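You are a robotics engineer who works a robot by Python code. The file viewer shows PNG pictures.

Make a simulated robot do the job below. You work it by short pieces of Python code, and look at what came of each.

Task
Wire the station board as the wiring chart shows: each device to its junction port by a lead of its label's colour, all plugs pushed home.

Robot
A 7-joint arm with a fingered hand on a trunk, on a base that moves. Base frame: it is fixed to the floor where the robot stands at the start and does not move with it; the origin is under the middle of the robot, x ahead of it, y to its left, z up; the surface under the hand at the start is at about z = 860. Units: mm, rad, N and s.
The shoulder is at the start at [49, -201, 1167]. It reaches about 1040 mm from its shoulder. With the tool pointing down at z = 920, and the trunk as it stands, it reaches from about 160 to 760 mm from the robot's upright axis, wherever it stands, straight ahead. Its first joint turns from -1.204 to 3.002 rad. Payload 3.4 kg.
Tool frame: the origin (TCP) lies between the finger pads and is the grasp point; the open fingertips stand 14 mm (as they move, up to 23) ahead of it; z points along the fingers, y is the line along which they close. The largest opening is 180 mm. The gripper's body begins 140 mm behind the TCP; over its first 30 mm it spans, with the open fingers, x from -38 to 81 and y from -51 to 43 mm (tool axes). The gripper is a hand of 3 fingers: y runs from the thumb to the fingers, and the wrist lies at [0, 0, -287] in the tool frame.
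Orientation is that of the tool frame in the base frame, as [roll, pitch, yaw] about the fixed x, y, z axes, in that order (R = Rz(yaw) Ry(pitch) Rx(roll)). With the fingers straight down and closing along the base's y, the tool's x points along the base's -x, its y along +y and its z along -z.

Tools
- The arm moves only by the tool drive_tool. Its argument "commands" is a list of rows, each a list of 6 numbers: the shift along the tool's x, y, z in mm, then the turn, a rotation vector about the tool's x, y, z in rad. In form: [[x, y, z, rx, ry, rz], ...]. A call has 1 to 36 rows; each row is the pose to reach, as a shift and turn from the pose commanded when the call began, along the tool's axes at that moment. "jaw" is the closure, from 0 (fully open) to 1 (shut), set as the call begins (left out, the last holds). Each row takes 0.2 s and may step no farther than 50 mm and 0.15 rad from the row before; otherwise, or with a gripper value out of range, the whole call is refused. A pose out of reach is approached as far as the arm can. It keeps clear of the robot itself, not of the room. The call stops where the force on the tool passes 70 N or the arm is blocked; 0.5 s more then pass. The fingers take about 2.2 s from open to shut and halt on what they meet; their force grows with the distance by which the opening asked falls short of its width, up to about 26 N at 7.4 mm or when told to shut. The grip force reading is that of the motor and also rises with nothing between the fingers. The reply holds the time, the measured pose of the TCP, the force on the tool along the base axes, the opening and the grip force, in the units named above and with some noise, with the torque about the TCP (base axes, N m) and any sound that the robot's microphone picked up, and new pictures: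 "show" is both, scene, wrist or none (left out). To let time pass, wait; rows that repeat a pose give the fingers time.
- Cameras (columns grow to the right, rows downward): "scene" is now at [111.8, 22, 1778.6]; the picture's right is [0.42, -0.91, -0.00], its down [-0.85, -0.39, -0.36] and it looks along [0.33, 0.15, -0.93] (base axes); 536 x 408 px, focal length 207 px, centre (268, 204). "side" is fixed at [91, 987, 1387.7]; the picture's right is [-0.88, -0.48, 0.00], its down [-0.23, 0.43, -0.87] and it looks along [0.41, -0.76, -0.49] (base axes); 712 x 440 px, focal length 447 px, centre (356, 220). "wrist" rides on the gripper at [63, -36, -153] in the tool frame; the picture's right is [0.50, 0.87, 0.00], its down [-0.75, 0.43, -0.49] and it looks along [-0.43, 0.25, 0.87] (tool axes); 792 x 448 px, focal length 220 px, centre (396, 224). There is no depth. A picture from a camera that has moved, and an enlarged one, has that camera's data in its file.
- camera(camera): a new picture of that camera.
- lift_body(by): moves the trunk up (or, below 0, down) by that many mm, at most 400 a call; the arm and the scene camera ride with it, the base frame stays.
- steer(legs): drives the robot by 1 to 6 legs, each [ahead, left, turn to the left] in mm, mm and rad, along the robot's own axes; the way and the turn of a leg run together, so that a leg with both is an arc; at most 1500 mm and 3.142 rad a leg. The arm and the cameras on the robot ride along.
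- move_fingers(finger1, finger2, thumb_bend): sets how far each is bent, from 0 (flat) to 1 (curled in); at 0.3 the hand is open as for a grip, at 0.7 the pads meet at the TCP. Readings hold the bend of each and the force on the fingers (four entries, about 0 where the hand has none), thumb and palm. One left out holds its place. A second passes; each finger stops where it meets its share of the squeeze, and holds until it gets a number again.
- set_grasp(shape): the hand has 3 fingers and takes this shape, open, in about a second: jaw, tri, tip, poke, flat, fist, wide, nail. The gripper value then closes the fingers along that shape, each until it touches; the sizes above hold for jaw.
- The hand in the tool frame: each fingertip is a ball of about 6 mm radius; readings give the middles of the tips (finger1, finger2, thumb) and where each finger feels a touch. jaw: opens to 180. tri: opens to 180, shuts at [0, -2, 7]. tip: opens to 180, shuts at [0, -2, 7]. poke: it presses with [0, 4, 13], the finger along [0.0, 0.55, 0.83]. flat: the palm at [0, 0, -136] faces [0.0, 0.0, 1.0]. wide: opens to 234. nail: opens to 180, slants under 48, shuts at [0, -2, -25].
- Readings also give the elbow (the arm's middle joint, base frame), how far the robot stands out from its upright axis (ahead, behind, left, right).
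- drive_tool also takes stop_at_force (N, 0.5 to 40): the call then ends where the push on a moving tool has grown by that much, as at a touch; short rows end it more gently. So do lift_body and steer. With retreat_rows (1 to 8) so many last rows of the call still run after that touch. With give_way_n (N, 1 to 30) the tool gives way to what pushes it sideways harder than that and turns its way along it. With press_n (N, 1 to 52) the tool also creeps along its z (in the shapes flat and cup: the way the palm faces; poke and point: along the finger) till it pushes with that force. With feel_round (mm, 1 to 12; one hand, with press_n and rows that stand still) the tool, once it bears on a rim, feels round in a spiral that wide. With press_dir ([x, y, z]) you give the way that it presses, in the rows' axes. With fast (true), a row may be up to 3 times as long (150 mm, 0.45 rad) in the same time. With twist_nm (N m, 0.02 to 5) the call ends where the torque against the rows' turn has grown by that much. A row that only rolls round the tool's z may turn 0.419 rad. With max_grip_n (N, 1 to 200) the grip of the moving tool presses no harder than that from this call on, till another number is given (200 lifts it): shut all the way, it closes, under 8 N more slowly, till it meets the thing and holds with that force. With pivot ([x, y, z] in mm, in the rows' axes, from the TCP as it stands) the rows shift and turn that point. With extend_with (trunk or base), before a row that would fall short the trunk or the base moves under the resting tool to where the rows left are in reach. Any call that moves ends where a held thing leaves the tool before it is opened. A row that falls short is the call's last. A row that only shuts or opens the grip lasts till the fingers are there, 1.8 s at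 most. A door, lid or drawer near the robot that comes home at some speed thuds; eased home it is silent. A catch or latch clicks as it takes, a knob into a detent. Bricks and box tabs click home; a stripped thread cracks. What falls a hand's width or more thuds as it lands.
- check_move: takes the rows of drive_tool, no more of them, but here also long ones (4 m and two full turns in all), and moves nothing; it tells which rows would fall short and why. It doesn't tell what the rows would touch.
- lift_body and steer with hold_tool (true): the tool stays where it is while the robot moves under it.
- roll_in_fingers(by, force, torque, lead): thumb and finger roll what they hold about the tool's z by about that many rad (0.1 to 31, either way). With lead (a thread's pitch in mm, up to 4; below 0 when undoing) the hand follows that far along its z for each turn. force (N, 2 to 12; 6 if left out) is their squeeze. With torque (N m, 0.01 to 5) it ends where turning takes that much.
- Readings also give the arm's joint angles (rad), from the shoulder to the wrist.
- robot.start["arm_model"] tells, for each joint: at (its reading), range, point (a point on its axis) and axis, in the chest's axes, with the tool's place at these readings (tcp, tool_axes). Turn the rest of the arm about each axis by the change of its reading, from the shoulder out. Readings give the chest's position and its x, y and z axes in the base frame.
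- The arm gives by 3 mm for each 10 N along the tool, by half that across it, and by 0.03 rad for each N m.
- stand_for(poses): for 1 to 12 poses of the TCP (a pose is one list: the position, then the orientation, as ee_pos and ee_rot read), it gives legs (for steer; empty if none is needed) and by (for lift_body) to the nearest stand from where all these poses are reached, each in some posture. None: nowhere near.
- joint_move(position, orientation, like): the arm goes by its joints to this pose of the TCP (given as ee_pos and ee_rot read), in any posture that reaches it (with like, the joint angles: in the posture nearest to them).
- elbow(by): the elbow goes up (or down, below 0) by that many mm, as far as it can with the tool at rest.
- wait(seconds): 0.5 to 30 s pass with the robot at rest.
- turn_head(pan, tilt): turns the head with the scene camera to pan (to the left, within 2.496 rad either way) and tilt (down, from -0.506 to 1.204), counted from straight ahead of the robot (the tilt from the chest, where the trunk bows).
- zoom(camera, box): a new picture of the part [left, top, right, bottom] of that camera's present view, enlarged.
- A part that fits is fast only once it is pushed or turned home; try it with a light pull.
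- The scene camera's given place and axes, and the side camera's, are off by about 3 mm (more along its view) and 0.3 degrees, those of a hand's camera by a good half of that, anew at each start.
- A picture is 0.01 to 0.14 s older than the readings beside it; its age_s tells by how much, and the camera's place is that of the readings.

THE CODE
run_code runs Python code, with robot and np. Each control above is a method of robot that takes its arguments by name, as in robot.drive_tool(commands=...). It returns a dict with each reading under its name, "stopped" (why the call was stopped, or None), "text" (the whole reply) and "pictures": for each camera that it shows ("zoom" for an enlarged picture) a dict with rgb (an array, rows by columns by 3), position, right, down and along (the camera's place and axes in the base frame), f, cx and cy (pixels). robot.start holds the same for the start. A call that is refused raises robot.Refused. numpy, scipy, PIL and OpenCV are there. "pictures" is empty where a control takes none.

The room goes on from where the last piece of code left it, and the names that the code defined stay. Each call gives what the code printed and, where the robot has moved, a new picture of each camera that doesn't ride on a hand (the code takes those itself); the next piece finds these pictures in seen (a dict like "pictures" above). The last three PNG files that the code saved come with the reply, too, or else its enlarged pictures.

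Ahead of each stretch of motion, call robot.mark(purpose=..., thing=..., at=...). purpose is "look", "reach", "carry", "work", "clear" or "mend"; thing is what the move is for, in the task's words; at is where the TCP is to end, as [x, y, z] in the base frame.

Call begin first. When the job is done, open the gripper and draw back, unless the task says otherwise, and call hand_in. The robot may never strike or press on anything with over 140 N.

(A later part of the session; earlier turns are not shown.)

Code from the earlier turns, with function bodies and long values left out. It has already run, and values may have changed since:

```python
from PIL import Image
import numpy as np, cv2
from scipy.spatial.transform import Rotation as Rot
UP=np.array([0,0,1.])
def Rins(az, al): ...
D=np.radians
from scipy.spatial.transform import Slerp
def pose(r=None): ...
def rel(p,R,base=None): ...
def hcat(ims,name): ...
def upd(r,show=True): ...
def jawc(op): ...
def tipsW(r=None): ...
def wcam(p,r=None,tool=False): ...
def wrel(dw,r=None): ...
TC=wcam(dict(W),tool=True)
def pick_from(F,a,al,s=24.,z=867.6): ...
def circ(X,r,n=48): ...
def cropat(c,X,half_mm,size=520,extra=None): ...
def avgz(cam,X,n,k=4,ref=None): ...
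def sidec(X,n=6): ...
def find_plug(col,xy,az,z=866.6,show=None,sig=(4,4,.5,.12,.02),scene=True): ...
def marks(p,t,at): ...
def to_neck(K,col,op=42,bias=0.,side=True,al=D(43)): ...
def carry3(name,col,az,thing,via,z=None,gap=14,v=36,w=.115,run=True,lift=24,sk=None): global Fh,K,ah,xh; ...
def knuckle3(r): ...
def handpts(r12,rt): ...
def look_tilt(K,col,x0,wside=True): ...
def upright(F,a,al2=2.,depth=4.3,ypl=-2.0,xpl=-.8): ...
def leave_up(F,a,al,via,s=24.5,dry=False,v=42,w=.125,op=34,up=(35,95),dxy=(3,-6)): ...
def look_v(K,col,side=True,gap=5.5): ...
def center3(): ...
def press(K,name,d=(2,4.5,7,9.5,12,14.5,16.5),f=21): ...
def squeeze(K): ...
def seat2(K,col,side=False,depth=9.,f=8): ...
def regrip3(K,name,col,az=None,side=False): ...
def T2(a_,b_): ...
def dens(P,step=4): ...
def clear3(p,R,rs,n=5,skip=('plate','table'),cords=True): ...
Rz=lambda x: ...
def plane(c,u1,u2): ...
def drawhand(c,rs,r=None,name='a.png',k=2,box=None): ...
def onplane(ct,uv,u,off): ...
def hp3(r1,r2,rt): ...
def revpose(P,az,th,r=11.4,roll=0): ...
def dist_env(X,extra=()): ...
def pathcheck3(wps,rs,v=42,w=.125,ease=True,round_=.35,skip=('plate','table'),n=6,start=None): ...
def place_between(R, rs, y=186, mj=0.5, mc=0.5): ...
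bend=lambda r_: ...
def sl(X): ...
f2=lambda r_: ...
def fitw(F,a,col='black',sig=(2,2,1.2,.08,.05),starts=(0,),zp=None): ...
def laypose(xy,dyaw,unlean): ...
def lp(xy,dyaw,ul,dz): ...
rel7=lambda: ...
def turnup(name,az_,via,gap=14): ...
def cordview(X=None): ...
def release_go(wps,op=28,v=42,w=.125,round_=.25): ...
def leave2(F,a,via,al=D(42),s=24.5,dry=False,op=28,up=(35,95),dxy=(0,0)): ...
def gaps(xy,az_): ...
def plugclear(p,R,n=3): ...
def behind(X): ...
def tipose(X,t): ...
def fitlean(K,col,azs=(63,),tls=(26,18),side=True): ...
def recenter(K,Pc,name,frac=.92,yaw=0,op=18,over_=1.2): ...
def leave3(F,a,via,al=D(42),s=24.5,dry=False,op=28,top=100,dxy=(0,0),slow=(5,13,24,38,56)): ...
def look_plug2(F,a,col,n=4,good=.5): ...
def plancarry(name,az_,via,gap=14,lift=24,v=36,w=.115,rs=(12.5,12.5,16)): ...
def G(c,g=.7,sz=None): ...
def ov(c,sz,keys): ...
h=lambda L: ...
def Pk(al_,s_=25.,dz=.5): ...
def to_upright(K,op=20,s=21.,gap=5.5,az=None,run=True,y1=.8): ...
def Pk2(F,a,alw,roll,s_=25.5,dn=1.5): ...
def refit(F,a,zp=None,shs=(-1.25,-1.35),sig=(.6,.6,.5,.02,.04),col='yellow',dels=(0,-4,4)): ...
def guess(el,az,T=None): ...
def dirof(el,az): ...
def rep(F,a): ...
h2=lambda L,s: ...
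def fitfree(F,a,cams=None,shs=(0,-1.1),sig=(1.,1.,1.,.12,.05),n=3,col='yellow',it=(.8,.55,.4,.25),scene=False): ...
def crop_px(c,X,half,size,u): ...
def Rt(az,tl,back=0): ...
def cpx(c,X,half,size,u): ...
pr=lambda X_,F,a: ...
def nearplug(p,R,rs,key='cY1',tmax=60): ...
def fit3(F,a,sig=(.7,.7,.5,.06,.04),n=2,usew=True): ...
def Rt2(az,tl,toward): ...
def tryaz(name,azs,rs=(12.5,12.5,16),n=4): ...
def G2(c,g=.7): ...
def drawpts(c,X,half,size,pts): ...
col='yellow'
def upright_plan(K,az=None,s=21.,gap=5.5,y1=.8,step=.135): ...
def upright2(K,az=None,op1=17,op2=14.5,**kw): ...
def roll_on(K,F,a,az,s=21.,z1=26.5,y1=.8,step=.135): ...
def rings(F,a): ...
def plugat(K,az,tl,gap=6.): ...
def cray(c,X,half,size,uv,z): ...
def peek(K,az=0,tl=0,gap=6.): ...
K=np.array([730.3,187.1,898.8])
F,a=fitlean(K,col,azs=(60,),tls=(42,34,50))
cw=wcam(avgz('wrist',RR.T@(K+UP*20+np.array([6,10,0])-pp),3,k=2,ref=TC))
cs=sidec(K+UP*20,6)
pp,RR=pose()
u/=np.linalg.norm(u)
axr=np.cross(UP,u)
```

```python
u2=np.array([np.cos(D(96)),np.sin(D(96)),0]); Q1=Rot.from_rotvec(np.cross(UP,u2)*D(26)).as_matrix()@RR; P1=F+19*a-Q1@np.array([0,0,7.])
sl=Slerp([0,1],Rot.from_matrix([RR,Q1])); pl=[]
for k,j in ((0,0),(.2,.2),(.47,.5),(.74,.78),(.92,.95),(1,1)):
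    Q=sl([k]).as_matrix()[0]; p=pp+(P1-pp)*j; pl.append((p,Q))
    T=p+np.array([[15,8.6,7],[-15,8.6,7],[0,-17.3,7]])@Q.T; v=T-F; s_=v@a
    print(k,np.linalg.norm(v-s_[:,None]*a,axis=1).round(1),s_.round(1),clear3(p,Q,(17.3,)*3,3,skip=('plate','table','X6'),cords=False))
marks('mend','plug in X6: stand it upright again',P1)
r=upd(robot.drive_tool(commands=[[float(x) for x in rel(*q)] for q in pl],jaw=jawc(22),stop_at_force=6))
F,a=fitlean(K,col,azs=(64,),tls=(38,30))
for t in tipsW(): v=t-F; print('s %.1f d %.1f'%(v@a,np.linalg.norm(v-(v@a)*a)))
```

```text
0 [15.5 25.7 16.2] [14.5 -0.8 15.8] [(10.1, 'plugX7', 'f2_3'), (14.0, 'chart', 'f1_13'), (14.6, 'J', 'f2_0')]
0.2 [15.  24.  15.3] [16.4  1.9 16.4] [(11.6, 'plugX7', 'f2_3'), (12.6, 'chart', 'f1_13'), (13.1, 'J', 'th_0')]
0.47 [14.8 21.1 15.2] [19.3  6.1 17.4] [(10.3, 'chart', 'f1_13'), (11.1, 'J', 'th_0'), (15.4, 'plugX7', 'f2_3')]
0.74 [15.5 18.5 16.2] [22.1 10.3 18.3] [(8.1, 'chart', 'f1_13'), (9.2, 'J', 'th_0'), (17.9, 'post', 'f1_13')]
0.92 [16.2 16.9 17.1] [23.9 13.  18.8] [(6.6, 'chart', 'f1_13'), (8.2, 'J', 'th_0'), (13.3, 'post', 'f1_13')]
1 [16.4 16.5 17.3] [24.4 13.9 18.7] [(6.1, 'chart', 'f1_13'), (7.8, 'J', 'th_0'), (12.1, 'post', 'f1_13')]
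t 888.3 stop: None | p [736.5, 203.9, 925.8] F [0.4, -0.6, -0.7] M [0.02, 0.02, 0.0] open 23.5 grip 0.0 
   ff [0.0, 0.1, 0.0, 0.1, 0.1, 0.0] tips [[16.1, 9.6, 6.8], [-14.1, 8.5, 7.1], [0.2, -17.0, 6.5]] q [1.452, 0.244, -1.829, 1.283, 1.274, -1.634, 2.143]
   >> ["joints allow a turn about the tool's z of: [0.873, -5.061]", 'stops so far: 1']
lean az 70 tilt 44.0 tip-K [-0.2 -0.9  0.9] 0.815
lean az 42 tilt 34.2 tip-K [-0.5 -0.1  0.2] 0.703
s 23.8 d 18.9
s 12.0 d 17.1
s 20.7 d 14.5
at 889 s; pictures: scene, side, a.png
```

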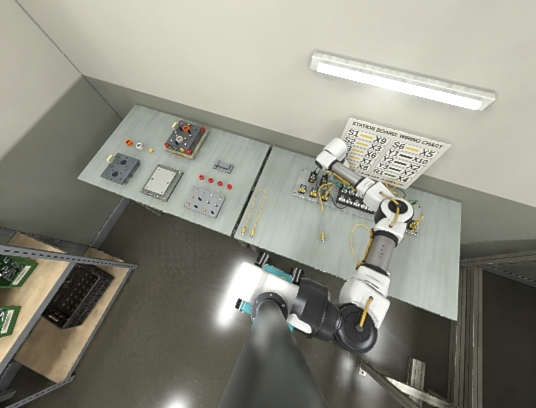

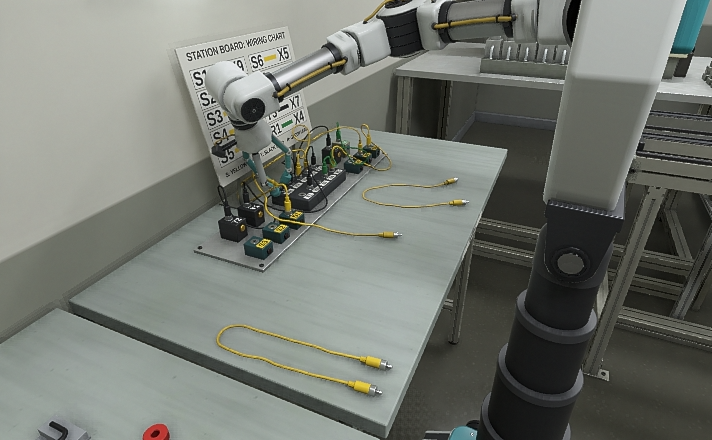

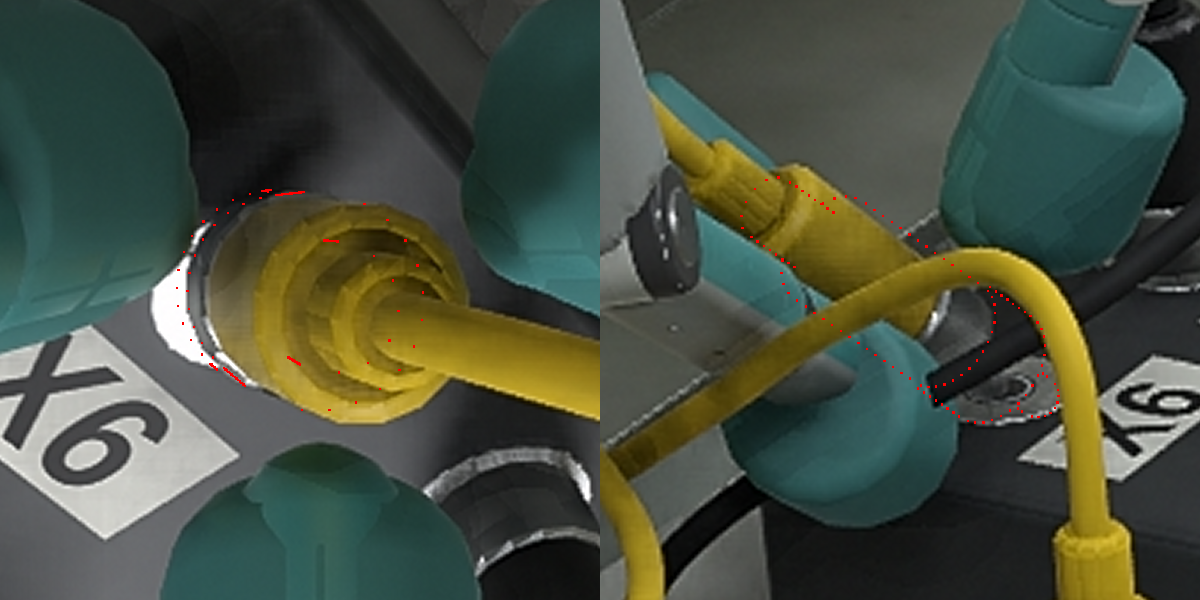

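```python
pp,RR=pose(); X=K+np.array([7,12,16.]); cw=wcam(avgz('wrist',RR.T@(X-pp),4,k=2,ref=TC)); cs=sidec(X,6)
ims=[];im2=[]
for az_,tl in ((64,38),(54,38),(46,38)):
    F0,a0=plugat(K,az_,tl,6.8); ims.append(cropat(cw,X,24,600,extra=rings(F0,a0)+[circ(K,8.85)]+[circ(t,1) for t in tipsW()])); im2.append(cropat(cs,X,30,600,extra=rings(F0,a0)+[circ(K,8.85)]+[circ(t,1) for t in tipsW()]))
hcat(ims,'a.png'); hcat(im2,'b.png')
```

```text
at 889 s; pictures: a.png, b.png
```

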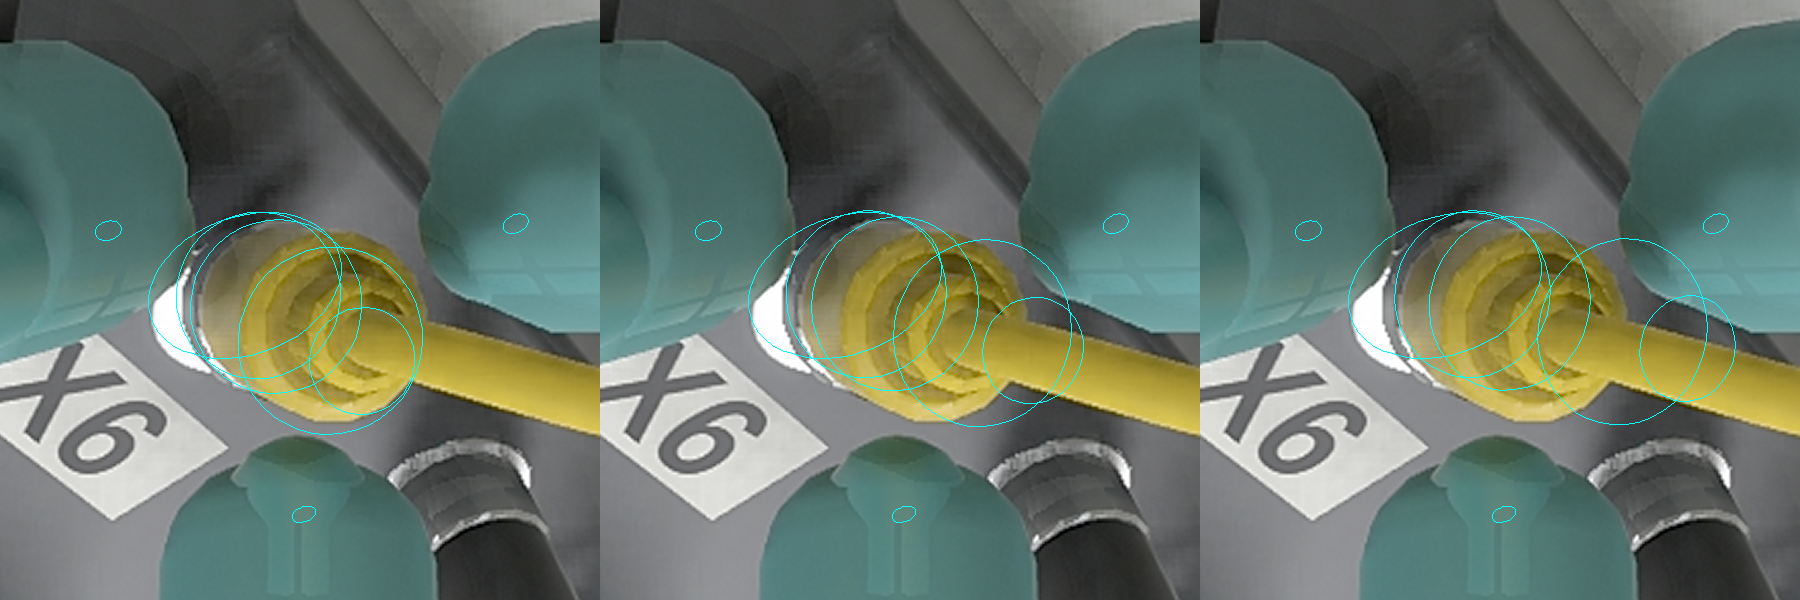

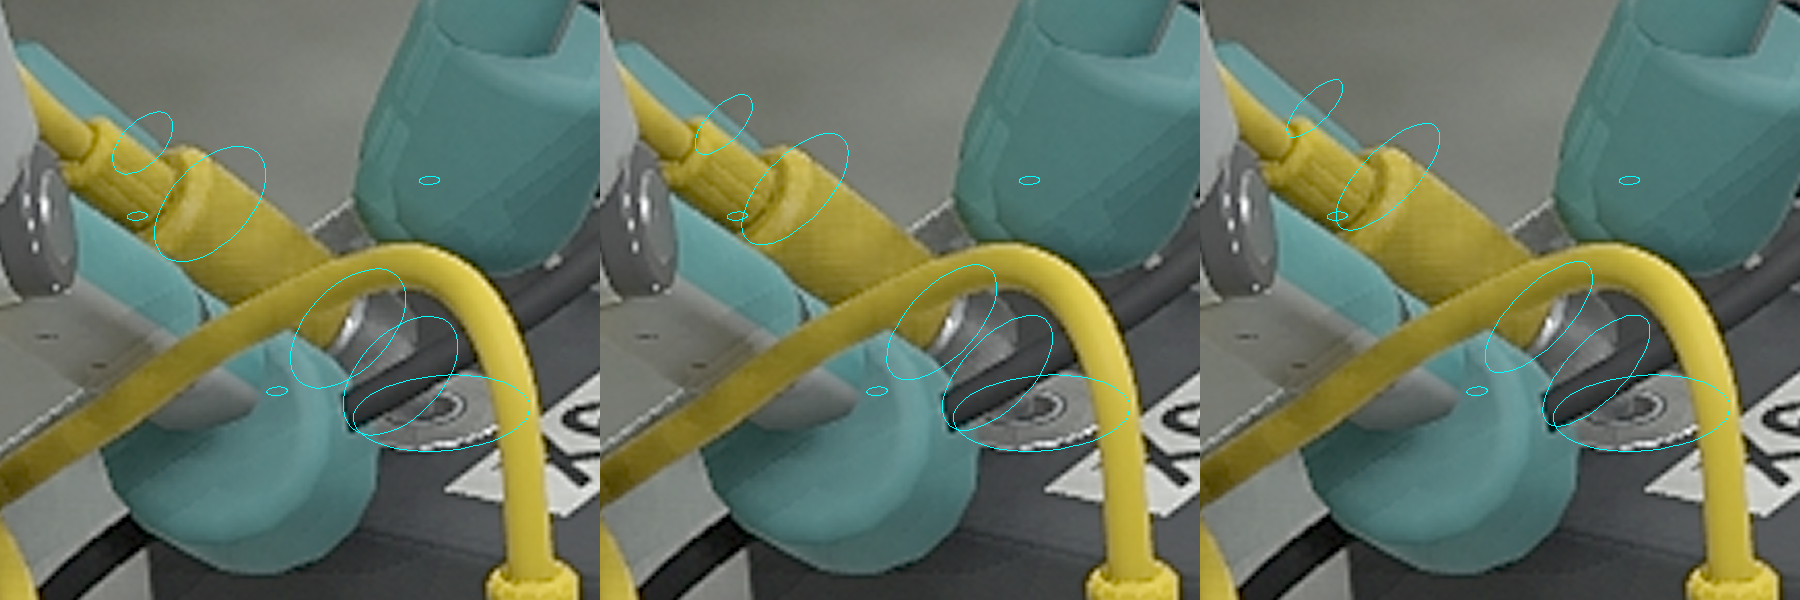

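```python
r=upd(robot.drive_tool(commands=[wrel([0,0,0])]*2,jaw=jawc(12),max_grip_n=22)); print(center3())
pp,RR=pose(); cw=wcam(avgz('wrist',RR.T@(X-pp),4,k=2,ref=TC)); cs=sidec(X,6)
F0,a0=plugat(K,63,40,10)
hcat([cropat(cw,X,24,700,extra=rings(F0,a0)+[circ(K,8.85)]+[circ(t,1) for t in tipsW()]),cropat(cs,X,30,700,extra=rings(F0,a0)+[circ(K,8.85)]+[circ(t,1) for t in tipsW()])],'a.png')
```

```text
t 890.2 stop: None | p [736.2, 203.8, 925.7] F [-1.5, -0.7, 0.4] M [-0.05, 0.01, -0.01] open 14.4 grip 9.0 
   ff [8.5, 9.1, 0.1, 0.0, 8.9, 0.1] tips [[10.6, 5.5, 7.2], [-9.1, 5.2, 6.4], [-0.2, -11.3, 6.1]] q [1.452, 0.243, -1.829, 1.281, 1.274, -1.634, 2.143]
   >> ['mean force: [-0.6, -0.38, 0.59]', 'touch: [[6.9, 3.8, 6.1], [-6.2, 3.9, 6.8], [0.0, -7.4, 5.7]]', "joints allow a turn about the tool's z of: [0.873, -5.061]", 'stops so far: 1']
(array([ 0.83, -0.09]), np.float64(11.254927944201338))
at 890 s; pictures: scene, side, a.png
```

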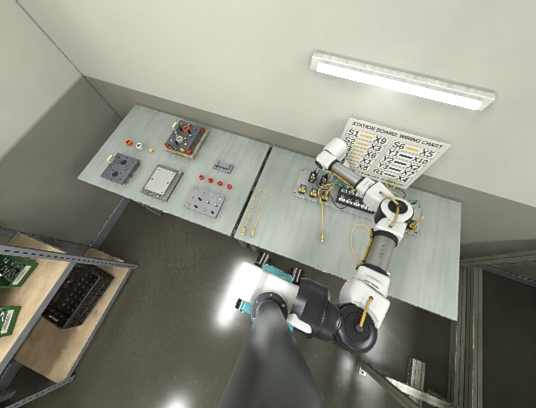

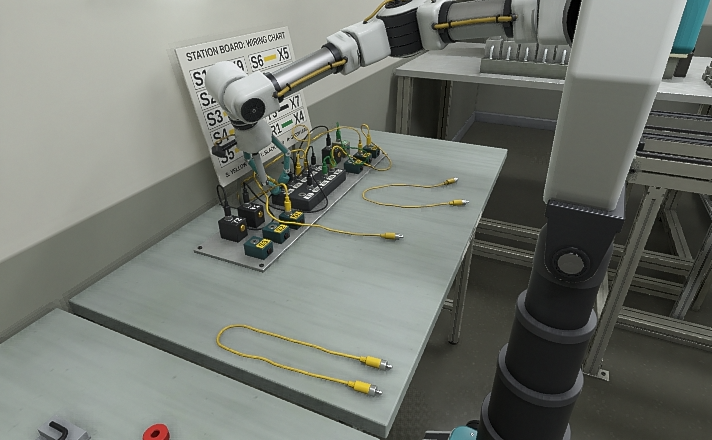

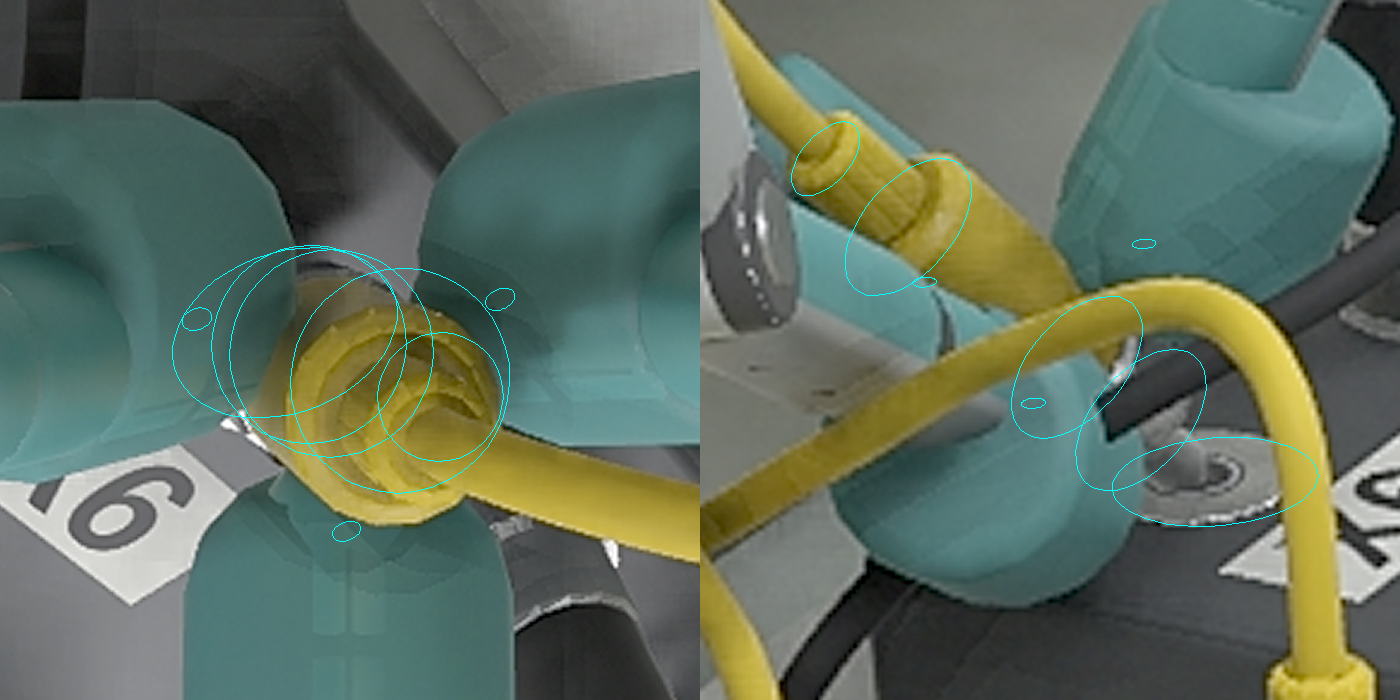

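```python
c3,rad=center3(); ct=np.array([*c3,6.6]); C0=pp+RR@ct; L=np.linalg.norm(C0-K); a0=(C0-K)/L; print(C0,L,np.degrees(np.arccos(a0[2])))
R1=Rins(D(120),0); sl=Slerp([0,1],Rot.from_matrix([RR,R1])); rv=np.cross(a0,UP); rv*=np.arccos(a0[2])/np.linalg.norm(rv); pl=[]
for k,dl in ((.03,1.5),(.2,2.4),(.42,2.8),(.64,3.2),(.85,3.6),(1,4),(1,4)):
    Q=sl([k]).as_matrix()[0]; pl.append((K+Rot.from_rotvec(rv*k).apply(a0)*(L-dl)-Q@ct,Q))
print([q[0].round(1).tolist() for q in pl])
r=upd(robot.drive_tool(commands=[[float(x) for x in rel(*q)] for q in pl],stop_at_force=9)); print(center3()); cw,cs=peek(K)
```

```text
[737.21 201.4  919.58] 26.151806909604147 37.38545352026324
[[735.6, 202.5, 924.8], [734.5, 199.6, 925.7], [733.2, 196.1, 927.0], [731.8, 192.5, 927.7], [730.5, 189.0, 927.9], [729.6, 186.6, 927.6], [729.6, 186.6, 927.6]]
t 892.2 stop: None | p [732.0, 188.3, 928.9] F [0.7, 0.0, 3.2] M [0.0, -0.04, -0.01] open 13.5 grip 5.2 
   ff [5.6, 4.0, 0.0, 0.0, 5.4, 0.0] tips [[10.3, 6.7, 5.9], [-8.6, 6.2, 6.0], [-0.2, -11.3, 6.1]] q [1.422, 0.527, -1.635, 1.422, 1.454, -1.41, 1.958]
   >> ['touch: [[7.4, 3.9, 5.7], [-4.9, 2.8, 7.5], [0.4, -7.5, 6.8]]', "joints allow a turn about the tool's z of: [1.047, -4.887]", 'stops so far: 1']
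(array([1.02, 0.05]), np.float64(11.41654968869104))
at 892 s; pictures: scene, side, a.png
```

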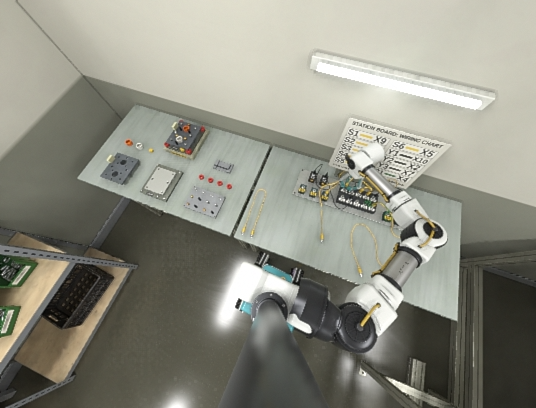

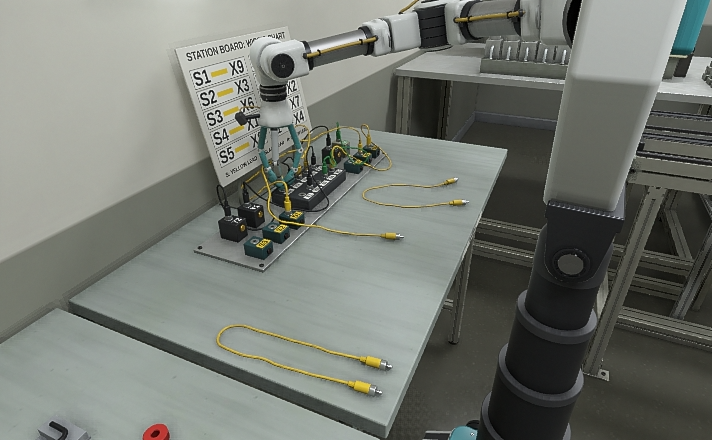

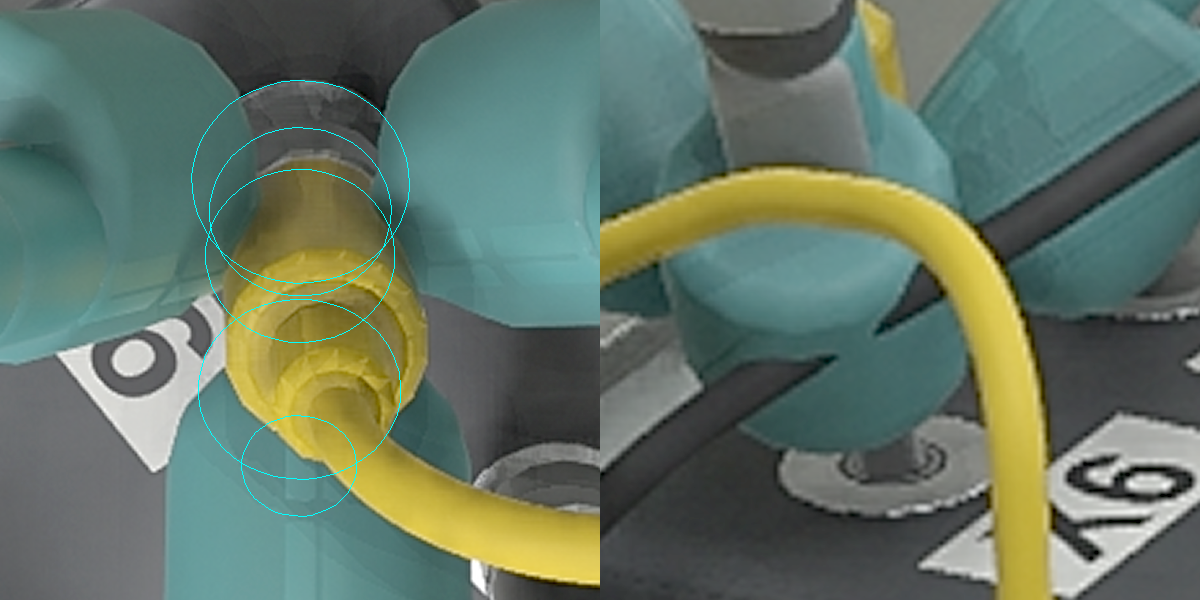

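```python
pp,RR=pose(); c3,rad=center3(); e=K-(pp+RR@np.array([*c3,7])); e[2]=0; print(e)
marks('work','press the yellow plug home in X6',pp+e-UP*7)
r=upd(robot.drive_tool(commands=[wrel(e*.6),wrel(e*.9)],jaw=1.0,max_grip_n=22)); c3,rad=center3(); print(c3,rad)
if abs(c3[0])<1.8 and -3<c3[1]<2:
    press(K,'X6')
cw,cs=peek(K,gap=0)
```

```text
[-2.62 -1.67  0.  ]
t 893.3 stop: None | p [730.5, 186.6, 927.4] F [2.6, 1.4, 2.7] M [0.04, -0.08, 0.0] open 13.9 grip 22.1 
   ff [21.5, 18.0, 0.0, 0.0, 20.9, 0.0] tips [[9.7, 7.0, 5.8], [-6.9, 5.5, 5.8], [-0.5, -9.0, 4.8]] q [1.421, 0.536, -1.635, 1.438, 1.449, -1.408, 1.963]
   >> ['touch: [[7.0, 4.6, 5.9], [-4.1, 4.7, 6.1], [1.3, -6.1, 5.4]]', "joints allow a turn about the tool's z of: [1.047, -4.887]", 'stops so far: 1']
[1.9  0.72] 10.013293137137184
at 893 s; pictures: scene, side, a.png
```

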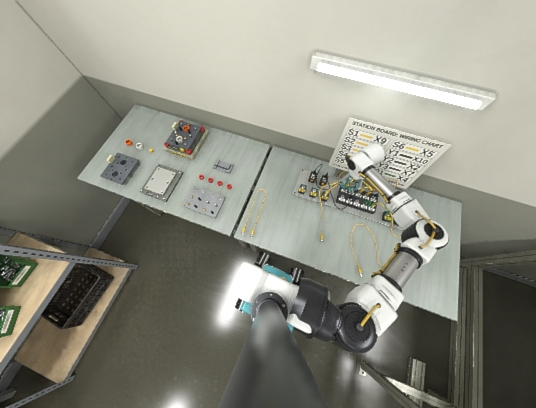

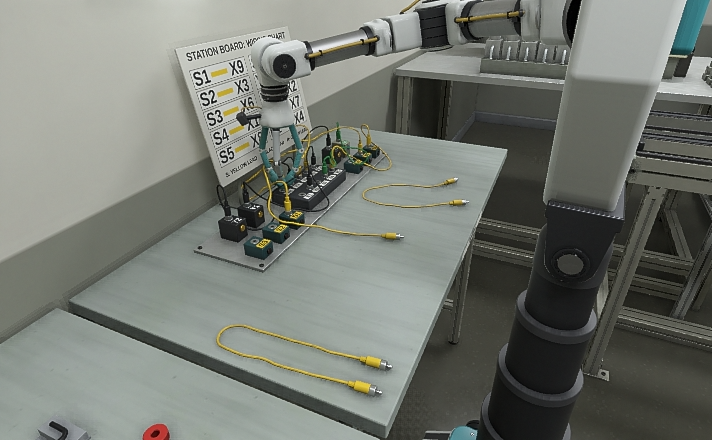

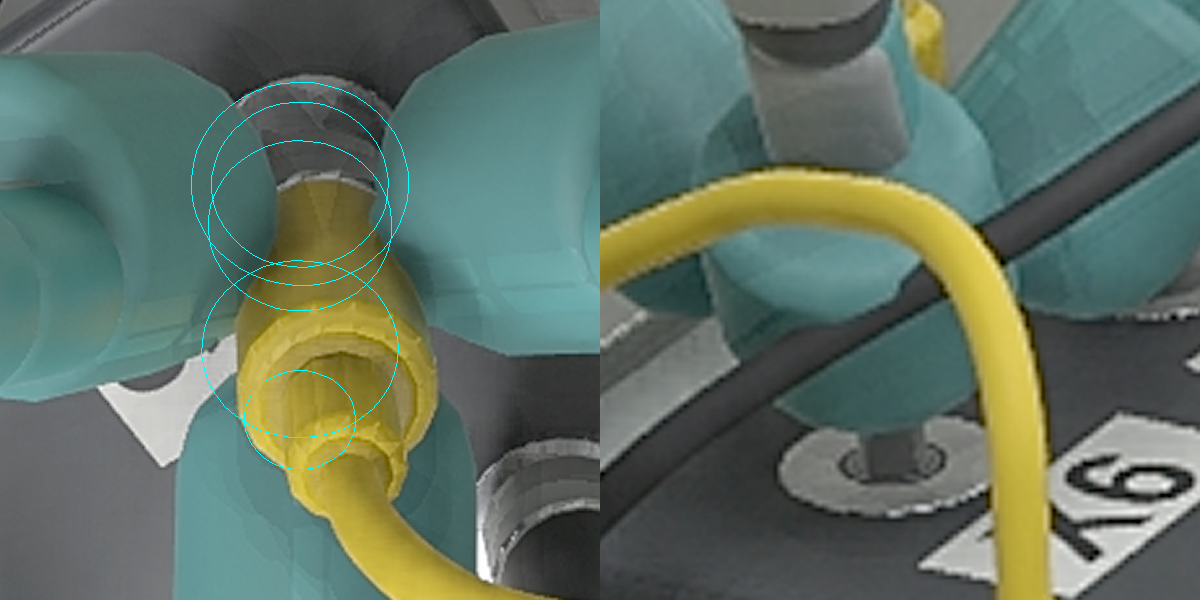

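```python
K=np.array([731.8,187.0,898.8]); sn=press(K,'X6'); print(center3()); cw,cs=peek(K,gap=0)
```

```text
centre [1.9 0.7] r 10.0 to socket [-0.7  0.1  0. ]
t 895.2 stop: None | p [729.5, 187.3, 920.0] F [-0.3, 2.1, 17.1] M [0.01, -0.09, -0.04] open 14.7 grip 21.8 
   ff [22.8, 20.5, 0.0, 0.0, 24.1, 0.1] tips [[10.3, 6.1, 5.5], [-6.9, 5.5, 5.8], [-0.5, -9.0, 4.8]] q [1.415, 0.527, -1.656, 1.419, 1.449, -1.384, 1.958]
   >> ['touch: [[6.7, 5.0, 6.6], [-4.2, 4.2, 6.3], [0.1, -6.3, 4.4]]', "joints allow a turn about the tool's z of: [1.047, -4.887]", 'heard: snap', 'stops so far: 1']
X6 SNAP
(array([1.88, 0.71]), np.float64(9.998568579580063))
at 896 s; pictures: scene, side, a.png
```

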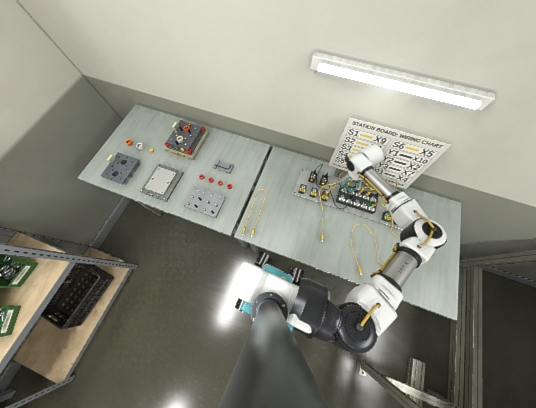

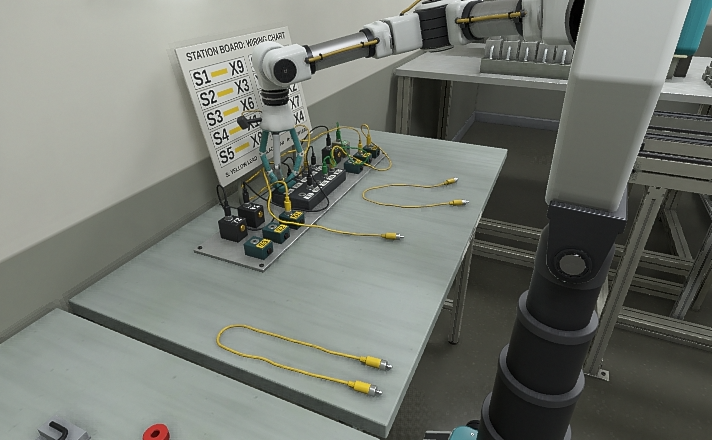

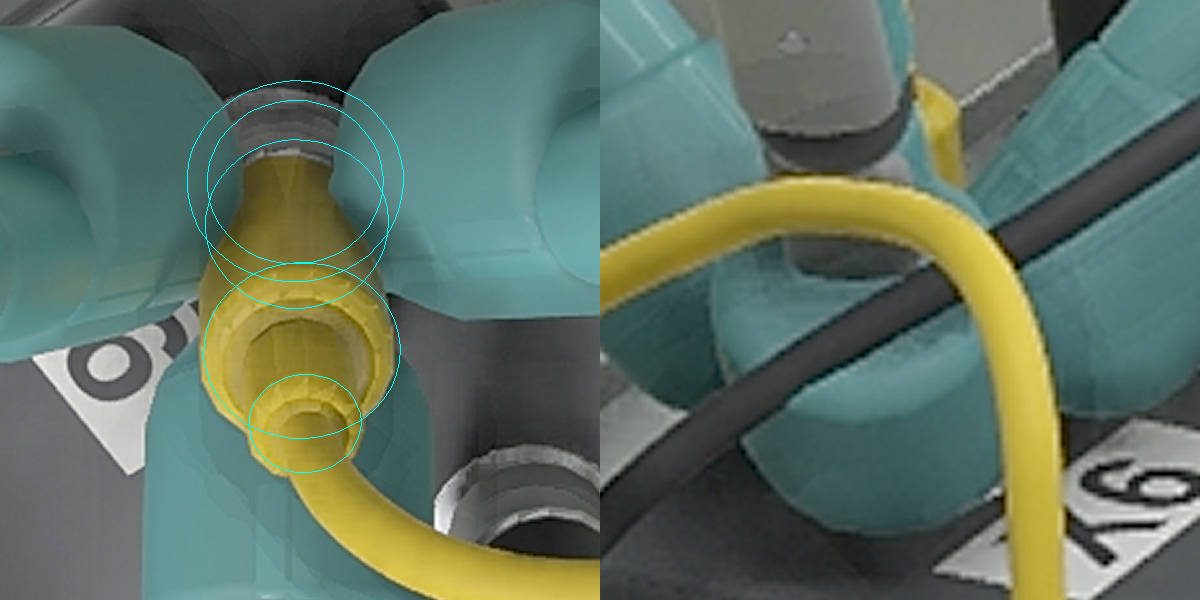

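```python
sh=[]; c=robot.camera(camera='side')['pictures']['side']
def gp(c,uv,z):
    d=np.array(c['along'])+(uv[0]-c['cx'])/c['f']*np.array(c['right'])+(uv[1]-c['cy'])/c['f']*np.array(c['down']); return np.array(c['position'])+d*(z-c['position'][2])/d[2]
A=gp(c,(384,235),866.6); B=gp(c,(401,237),866.6); print(A,B,np.degrees(np.arctan2(*(B-A)[1::-1]))%360)
Fp,ap=find_plug('yellow',((A+B)/2)[:2],np.degrees(np.arctan2(*(B-A)[1::-1]))%360,show=sh)
cordview(); hcat(sh,'c.png')
```

```text
[440.83 209.36 866.6 ] [404.13 199.12 866.6 ] 195.58283071702115
yellow mid [421.4 205.2 865.5] az 199.9 el -1.8 sc 0.93 [4.5 2. ]
at 897 s; pictures: a.png, b.png, c.png
```

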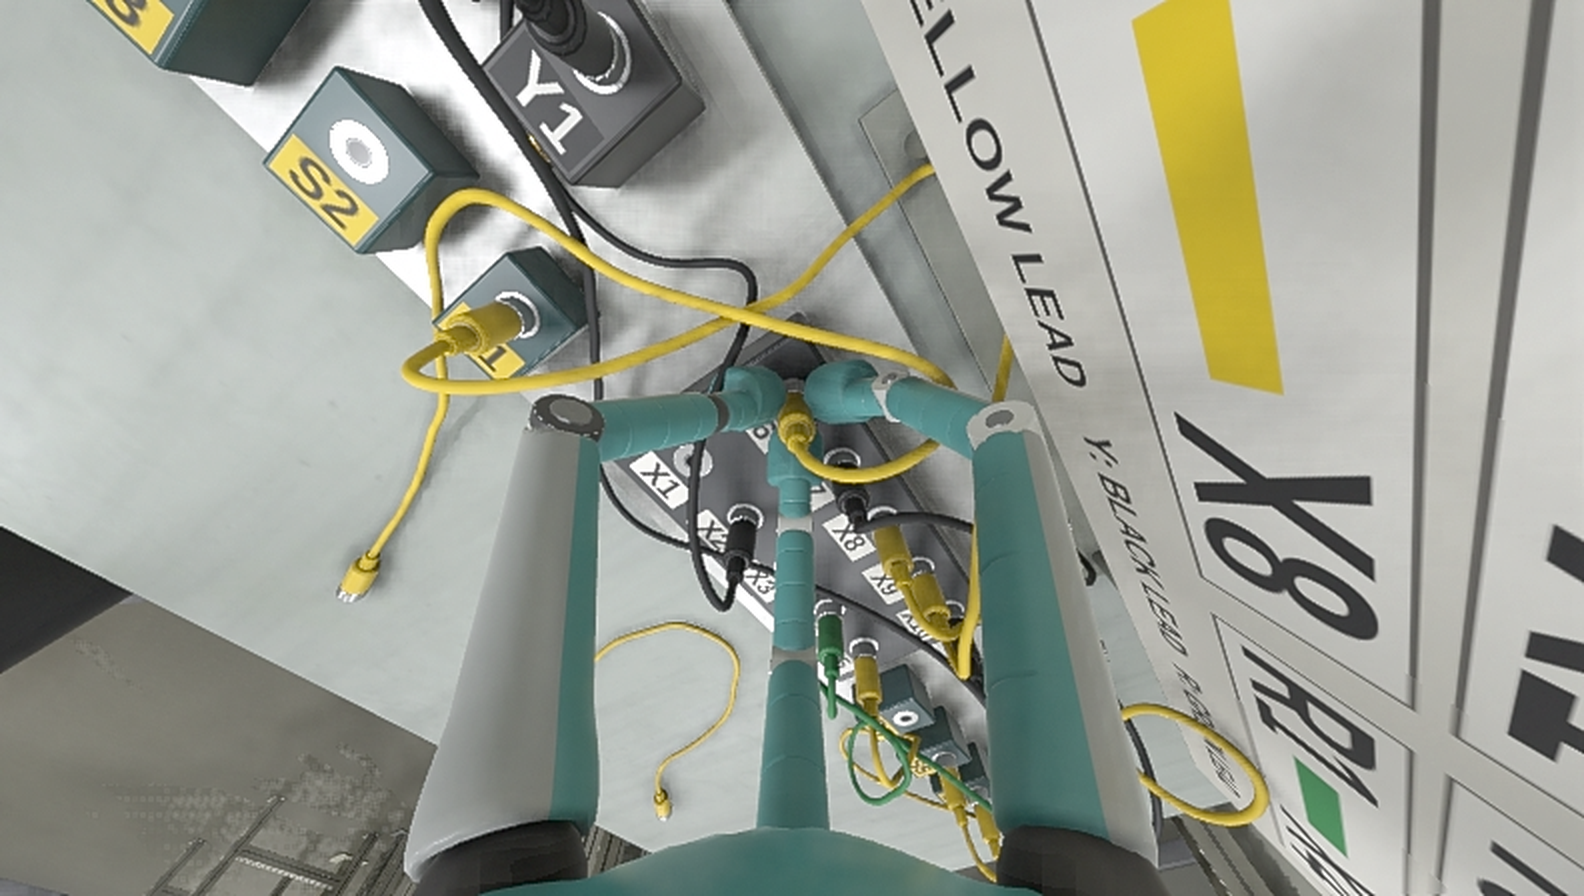

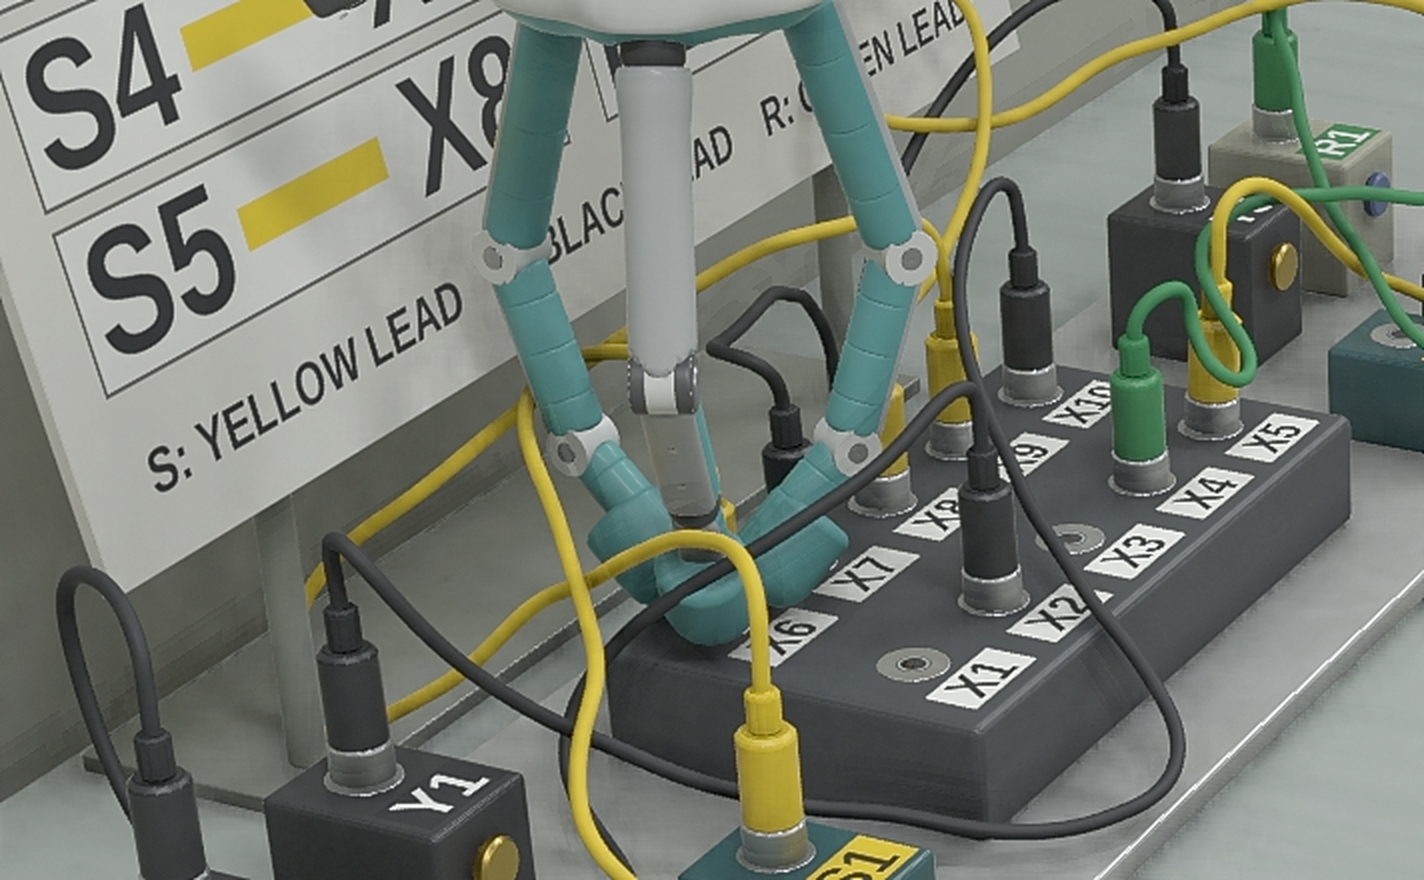

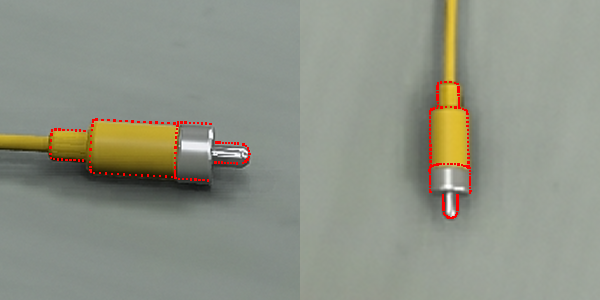

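```python
via=[(660,200,1035,.3,.3),(540,215,990,.7,.75)]
pl=leave3(Fp,ap,via,dry=True,op=36,top=90)
pp,RR=pose()
for z_ in (0,20,40,60,90): print(z_,clear3(pp+UP*z_,RR,(24.3,)*3,4,skip=('plate','table','J','X6','plugX6')))
```

```text
18 rows; [(-7.2, 'cX2@100', 'th_0', 0.0), (3.6, 'cS1@92', 'th_5', 0.0), (9.1, 'plugX6', 'f1_0', 0.0), (10.3, 'plugX7', 'f2_2', 0.0), (13.0, 'chart', 'f1_13', 0.0), (15.4, 'cX7@0', 'f2_1', 0.02)] every row is in reach
0 [(-3.7, 'cX2@104', 'th_1'), (-1.0, 'cS1@88', 'th_7'), (10.3, 'plugX7', 'f2_2'), (10.9, 'chart', 'f1_13')]
20 [(-0.4, 'cX2@96', 'th_0'), (7.7, 'cS1@92', 'th_4'), (10.8, 'plugX7', 'f2_1'), (15.0, 'chart', 'f1_13')]
40 [(16.4, 'cX2@84', 'th_0'), (16.6, 'cS1@96', 'th_1'), (17.1, 'cX7@8', 'f2_0'), (17.6, 'plugX7', 'f2_0')]
60 [(23.1, 'chart', 'f1_13'), (26.8, 'cX7@12', 'f2_0'), (27.0, 'cS1@92', 'th_0'), (30.9, 'cX2@36', 'f2_0')]
90 [(29.1, 'chart', 'f1_13'), (49.1, 'cS1@80', 'th_0'), (51.2, 'cX7@16', 'f2_0'), (51.9, 'cX2@32', 'f2_0')]
at 897 s; pictures: scene, side
```

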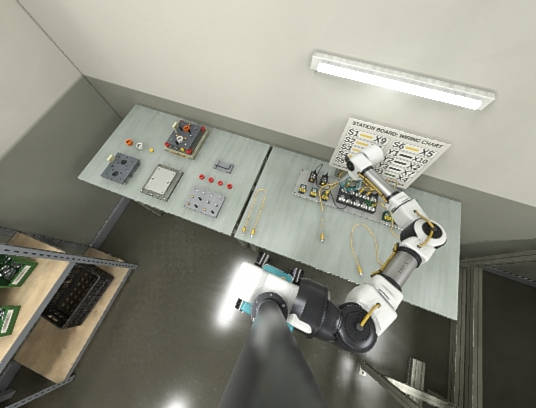

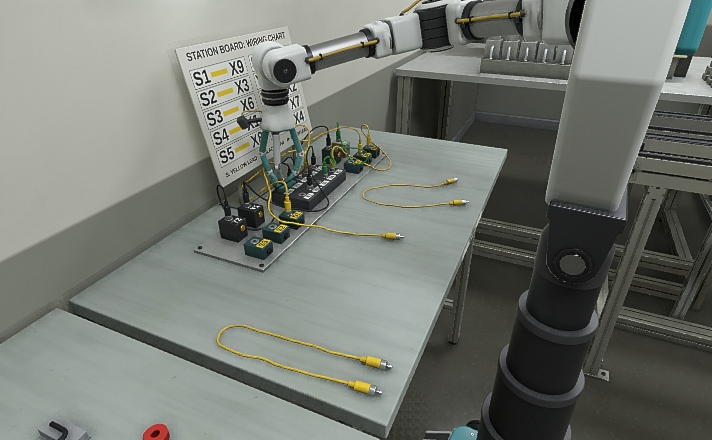

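```python
p,R=pick_from(Fp,ap,D(42),s=24.5,z=867.3)
marks('reach',"the yellow lead's other plug",p)
r=leave3(Fp,ap,via,op=36,top=90)
Fp,ap,sc=look_plug2(Fp,ap,col)
cs=sidec(np.array([700,230,920.]),3); G(cs,sz=2).save('a.png') if False else Image.fromarray(G2(cs)['rgb']).resize((1424,880),Image.LANCZOS).save('a.png')
```

```text
t 902.0 stop: None | p [435.1, 215.8, 903.8] F [0.6, -0.6, 0.0] M [0.0, -0.01, -0.03] open 34.8 grip 0.1 
   ff [0.1, 0.1, 0.0, 0.0, 0.0, 0.1] tips [[22.3, 13.4, 7.5], [-20.8, 12.7, 8.0], [-0.2, -24.3, 6.6]] q [1.384, 0.405, -1.84, 1.581, 2.018, -1.803, 0.852]
   >> ["joints allow a turn about the tool's z of: [2.443, -3.84]", 'stops so far: 1']
plug mid [435.57 219.25 866.69] az/el [203.62   1.49] sc 0.50 1
at 902 s; pictures: scene, side, b.png, a.png
```

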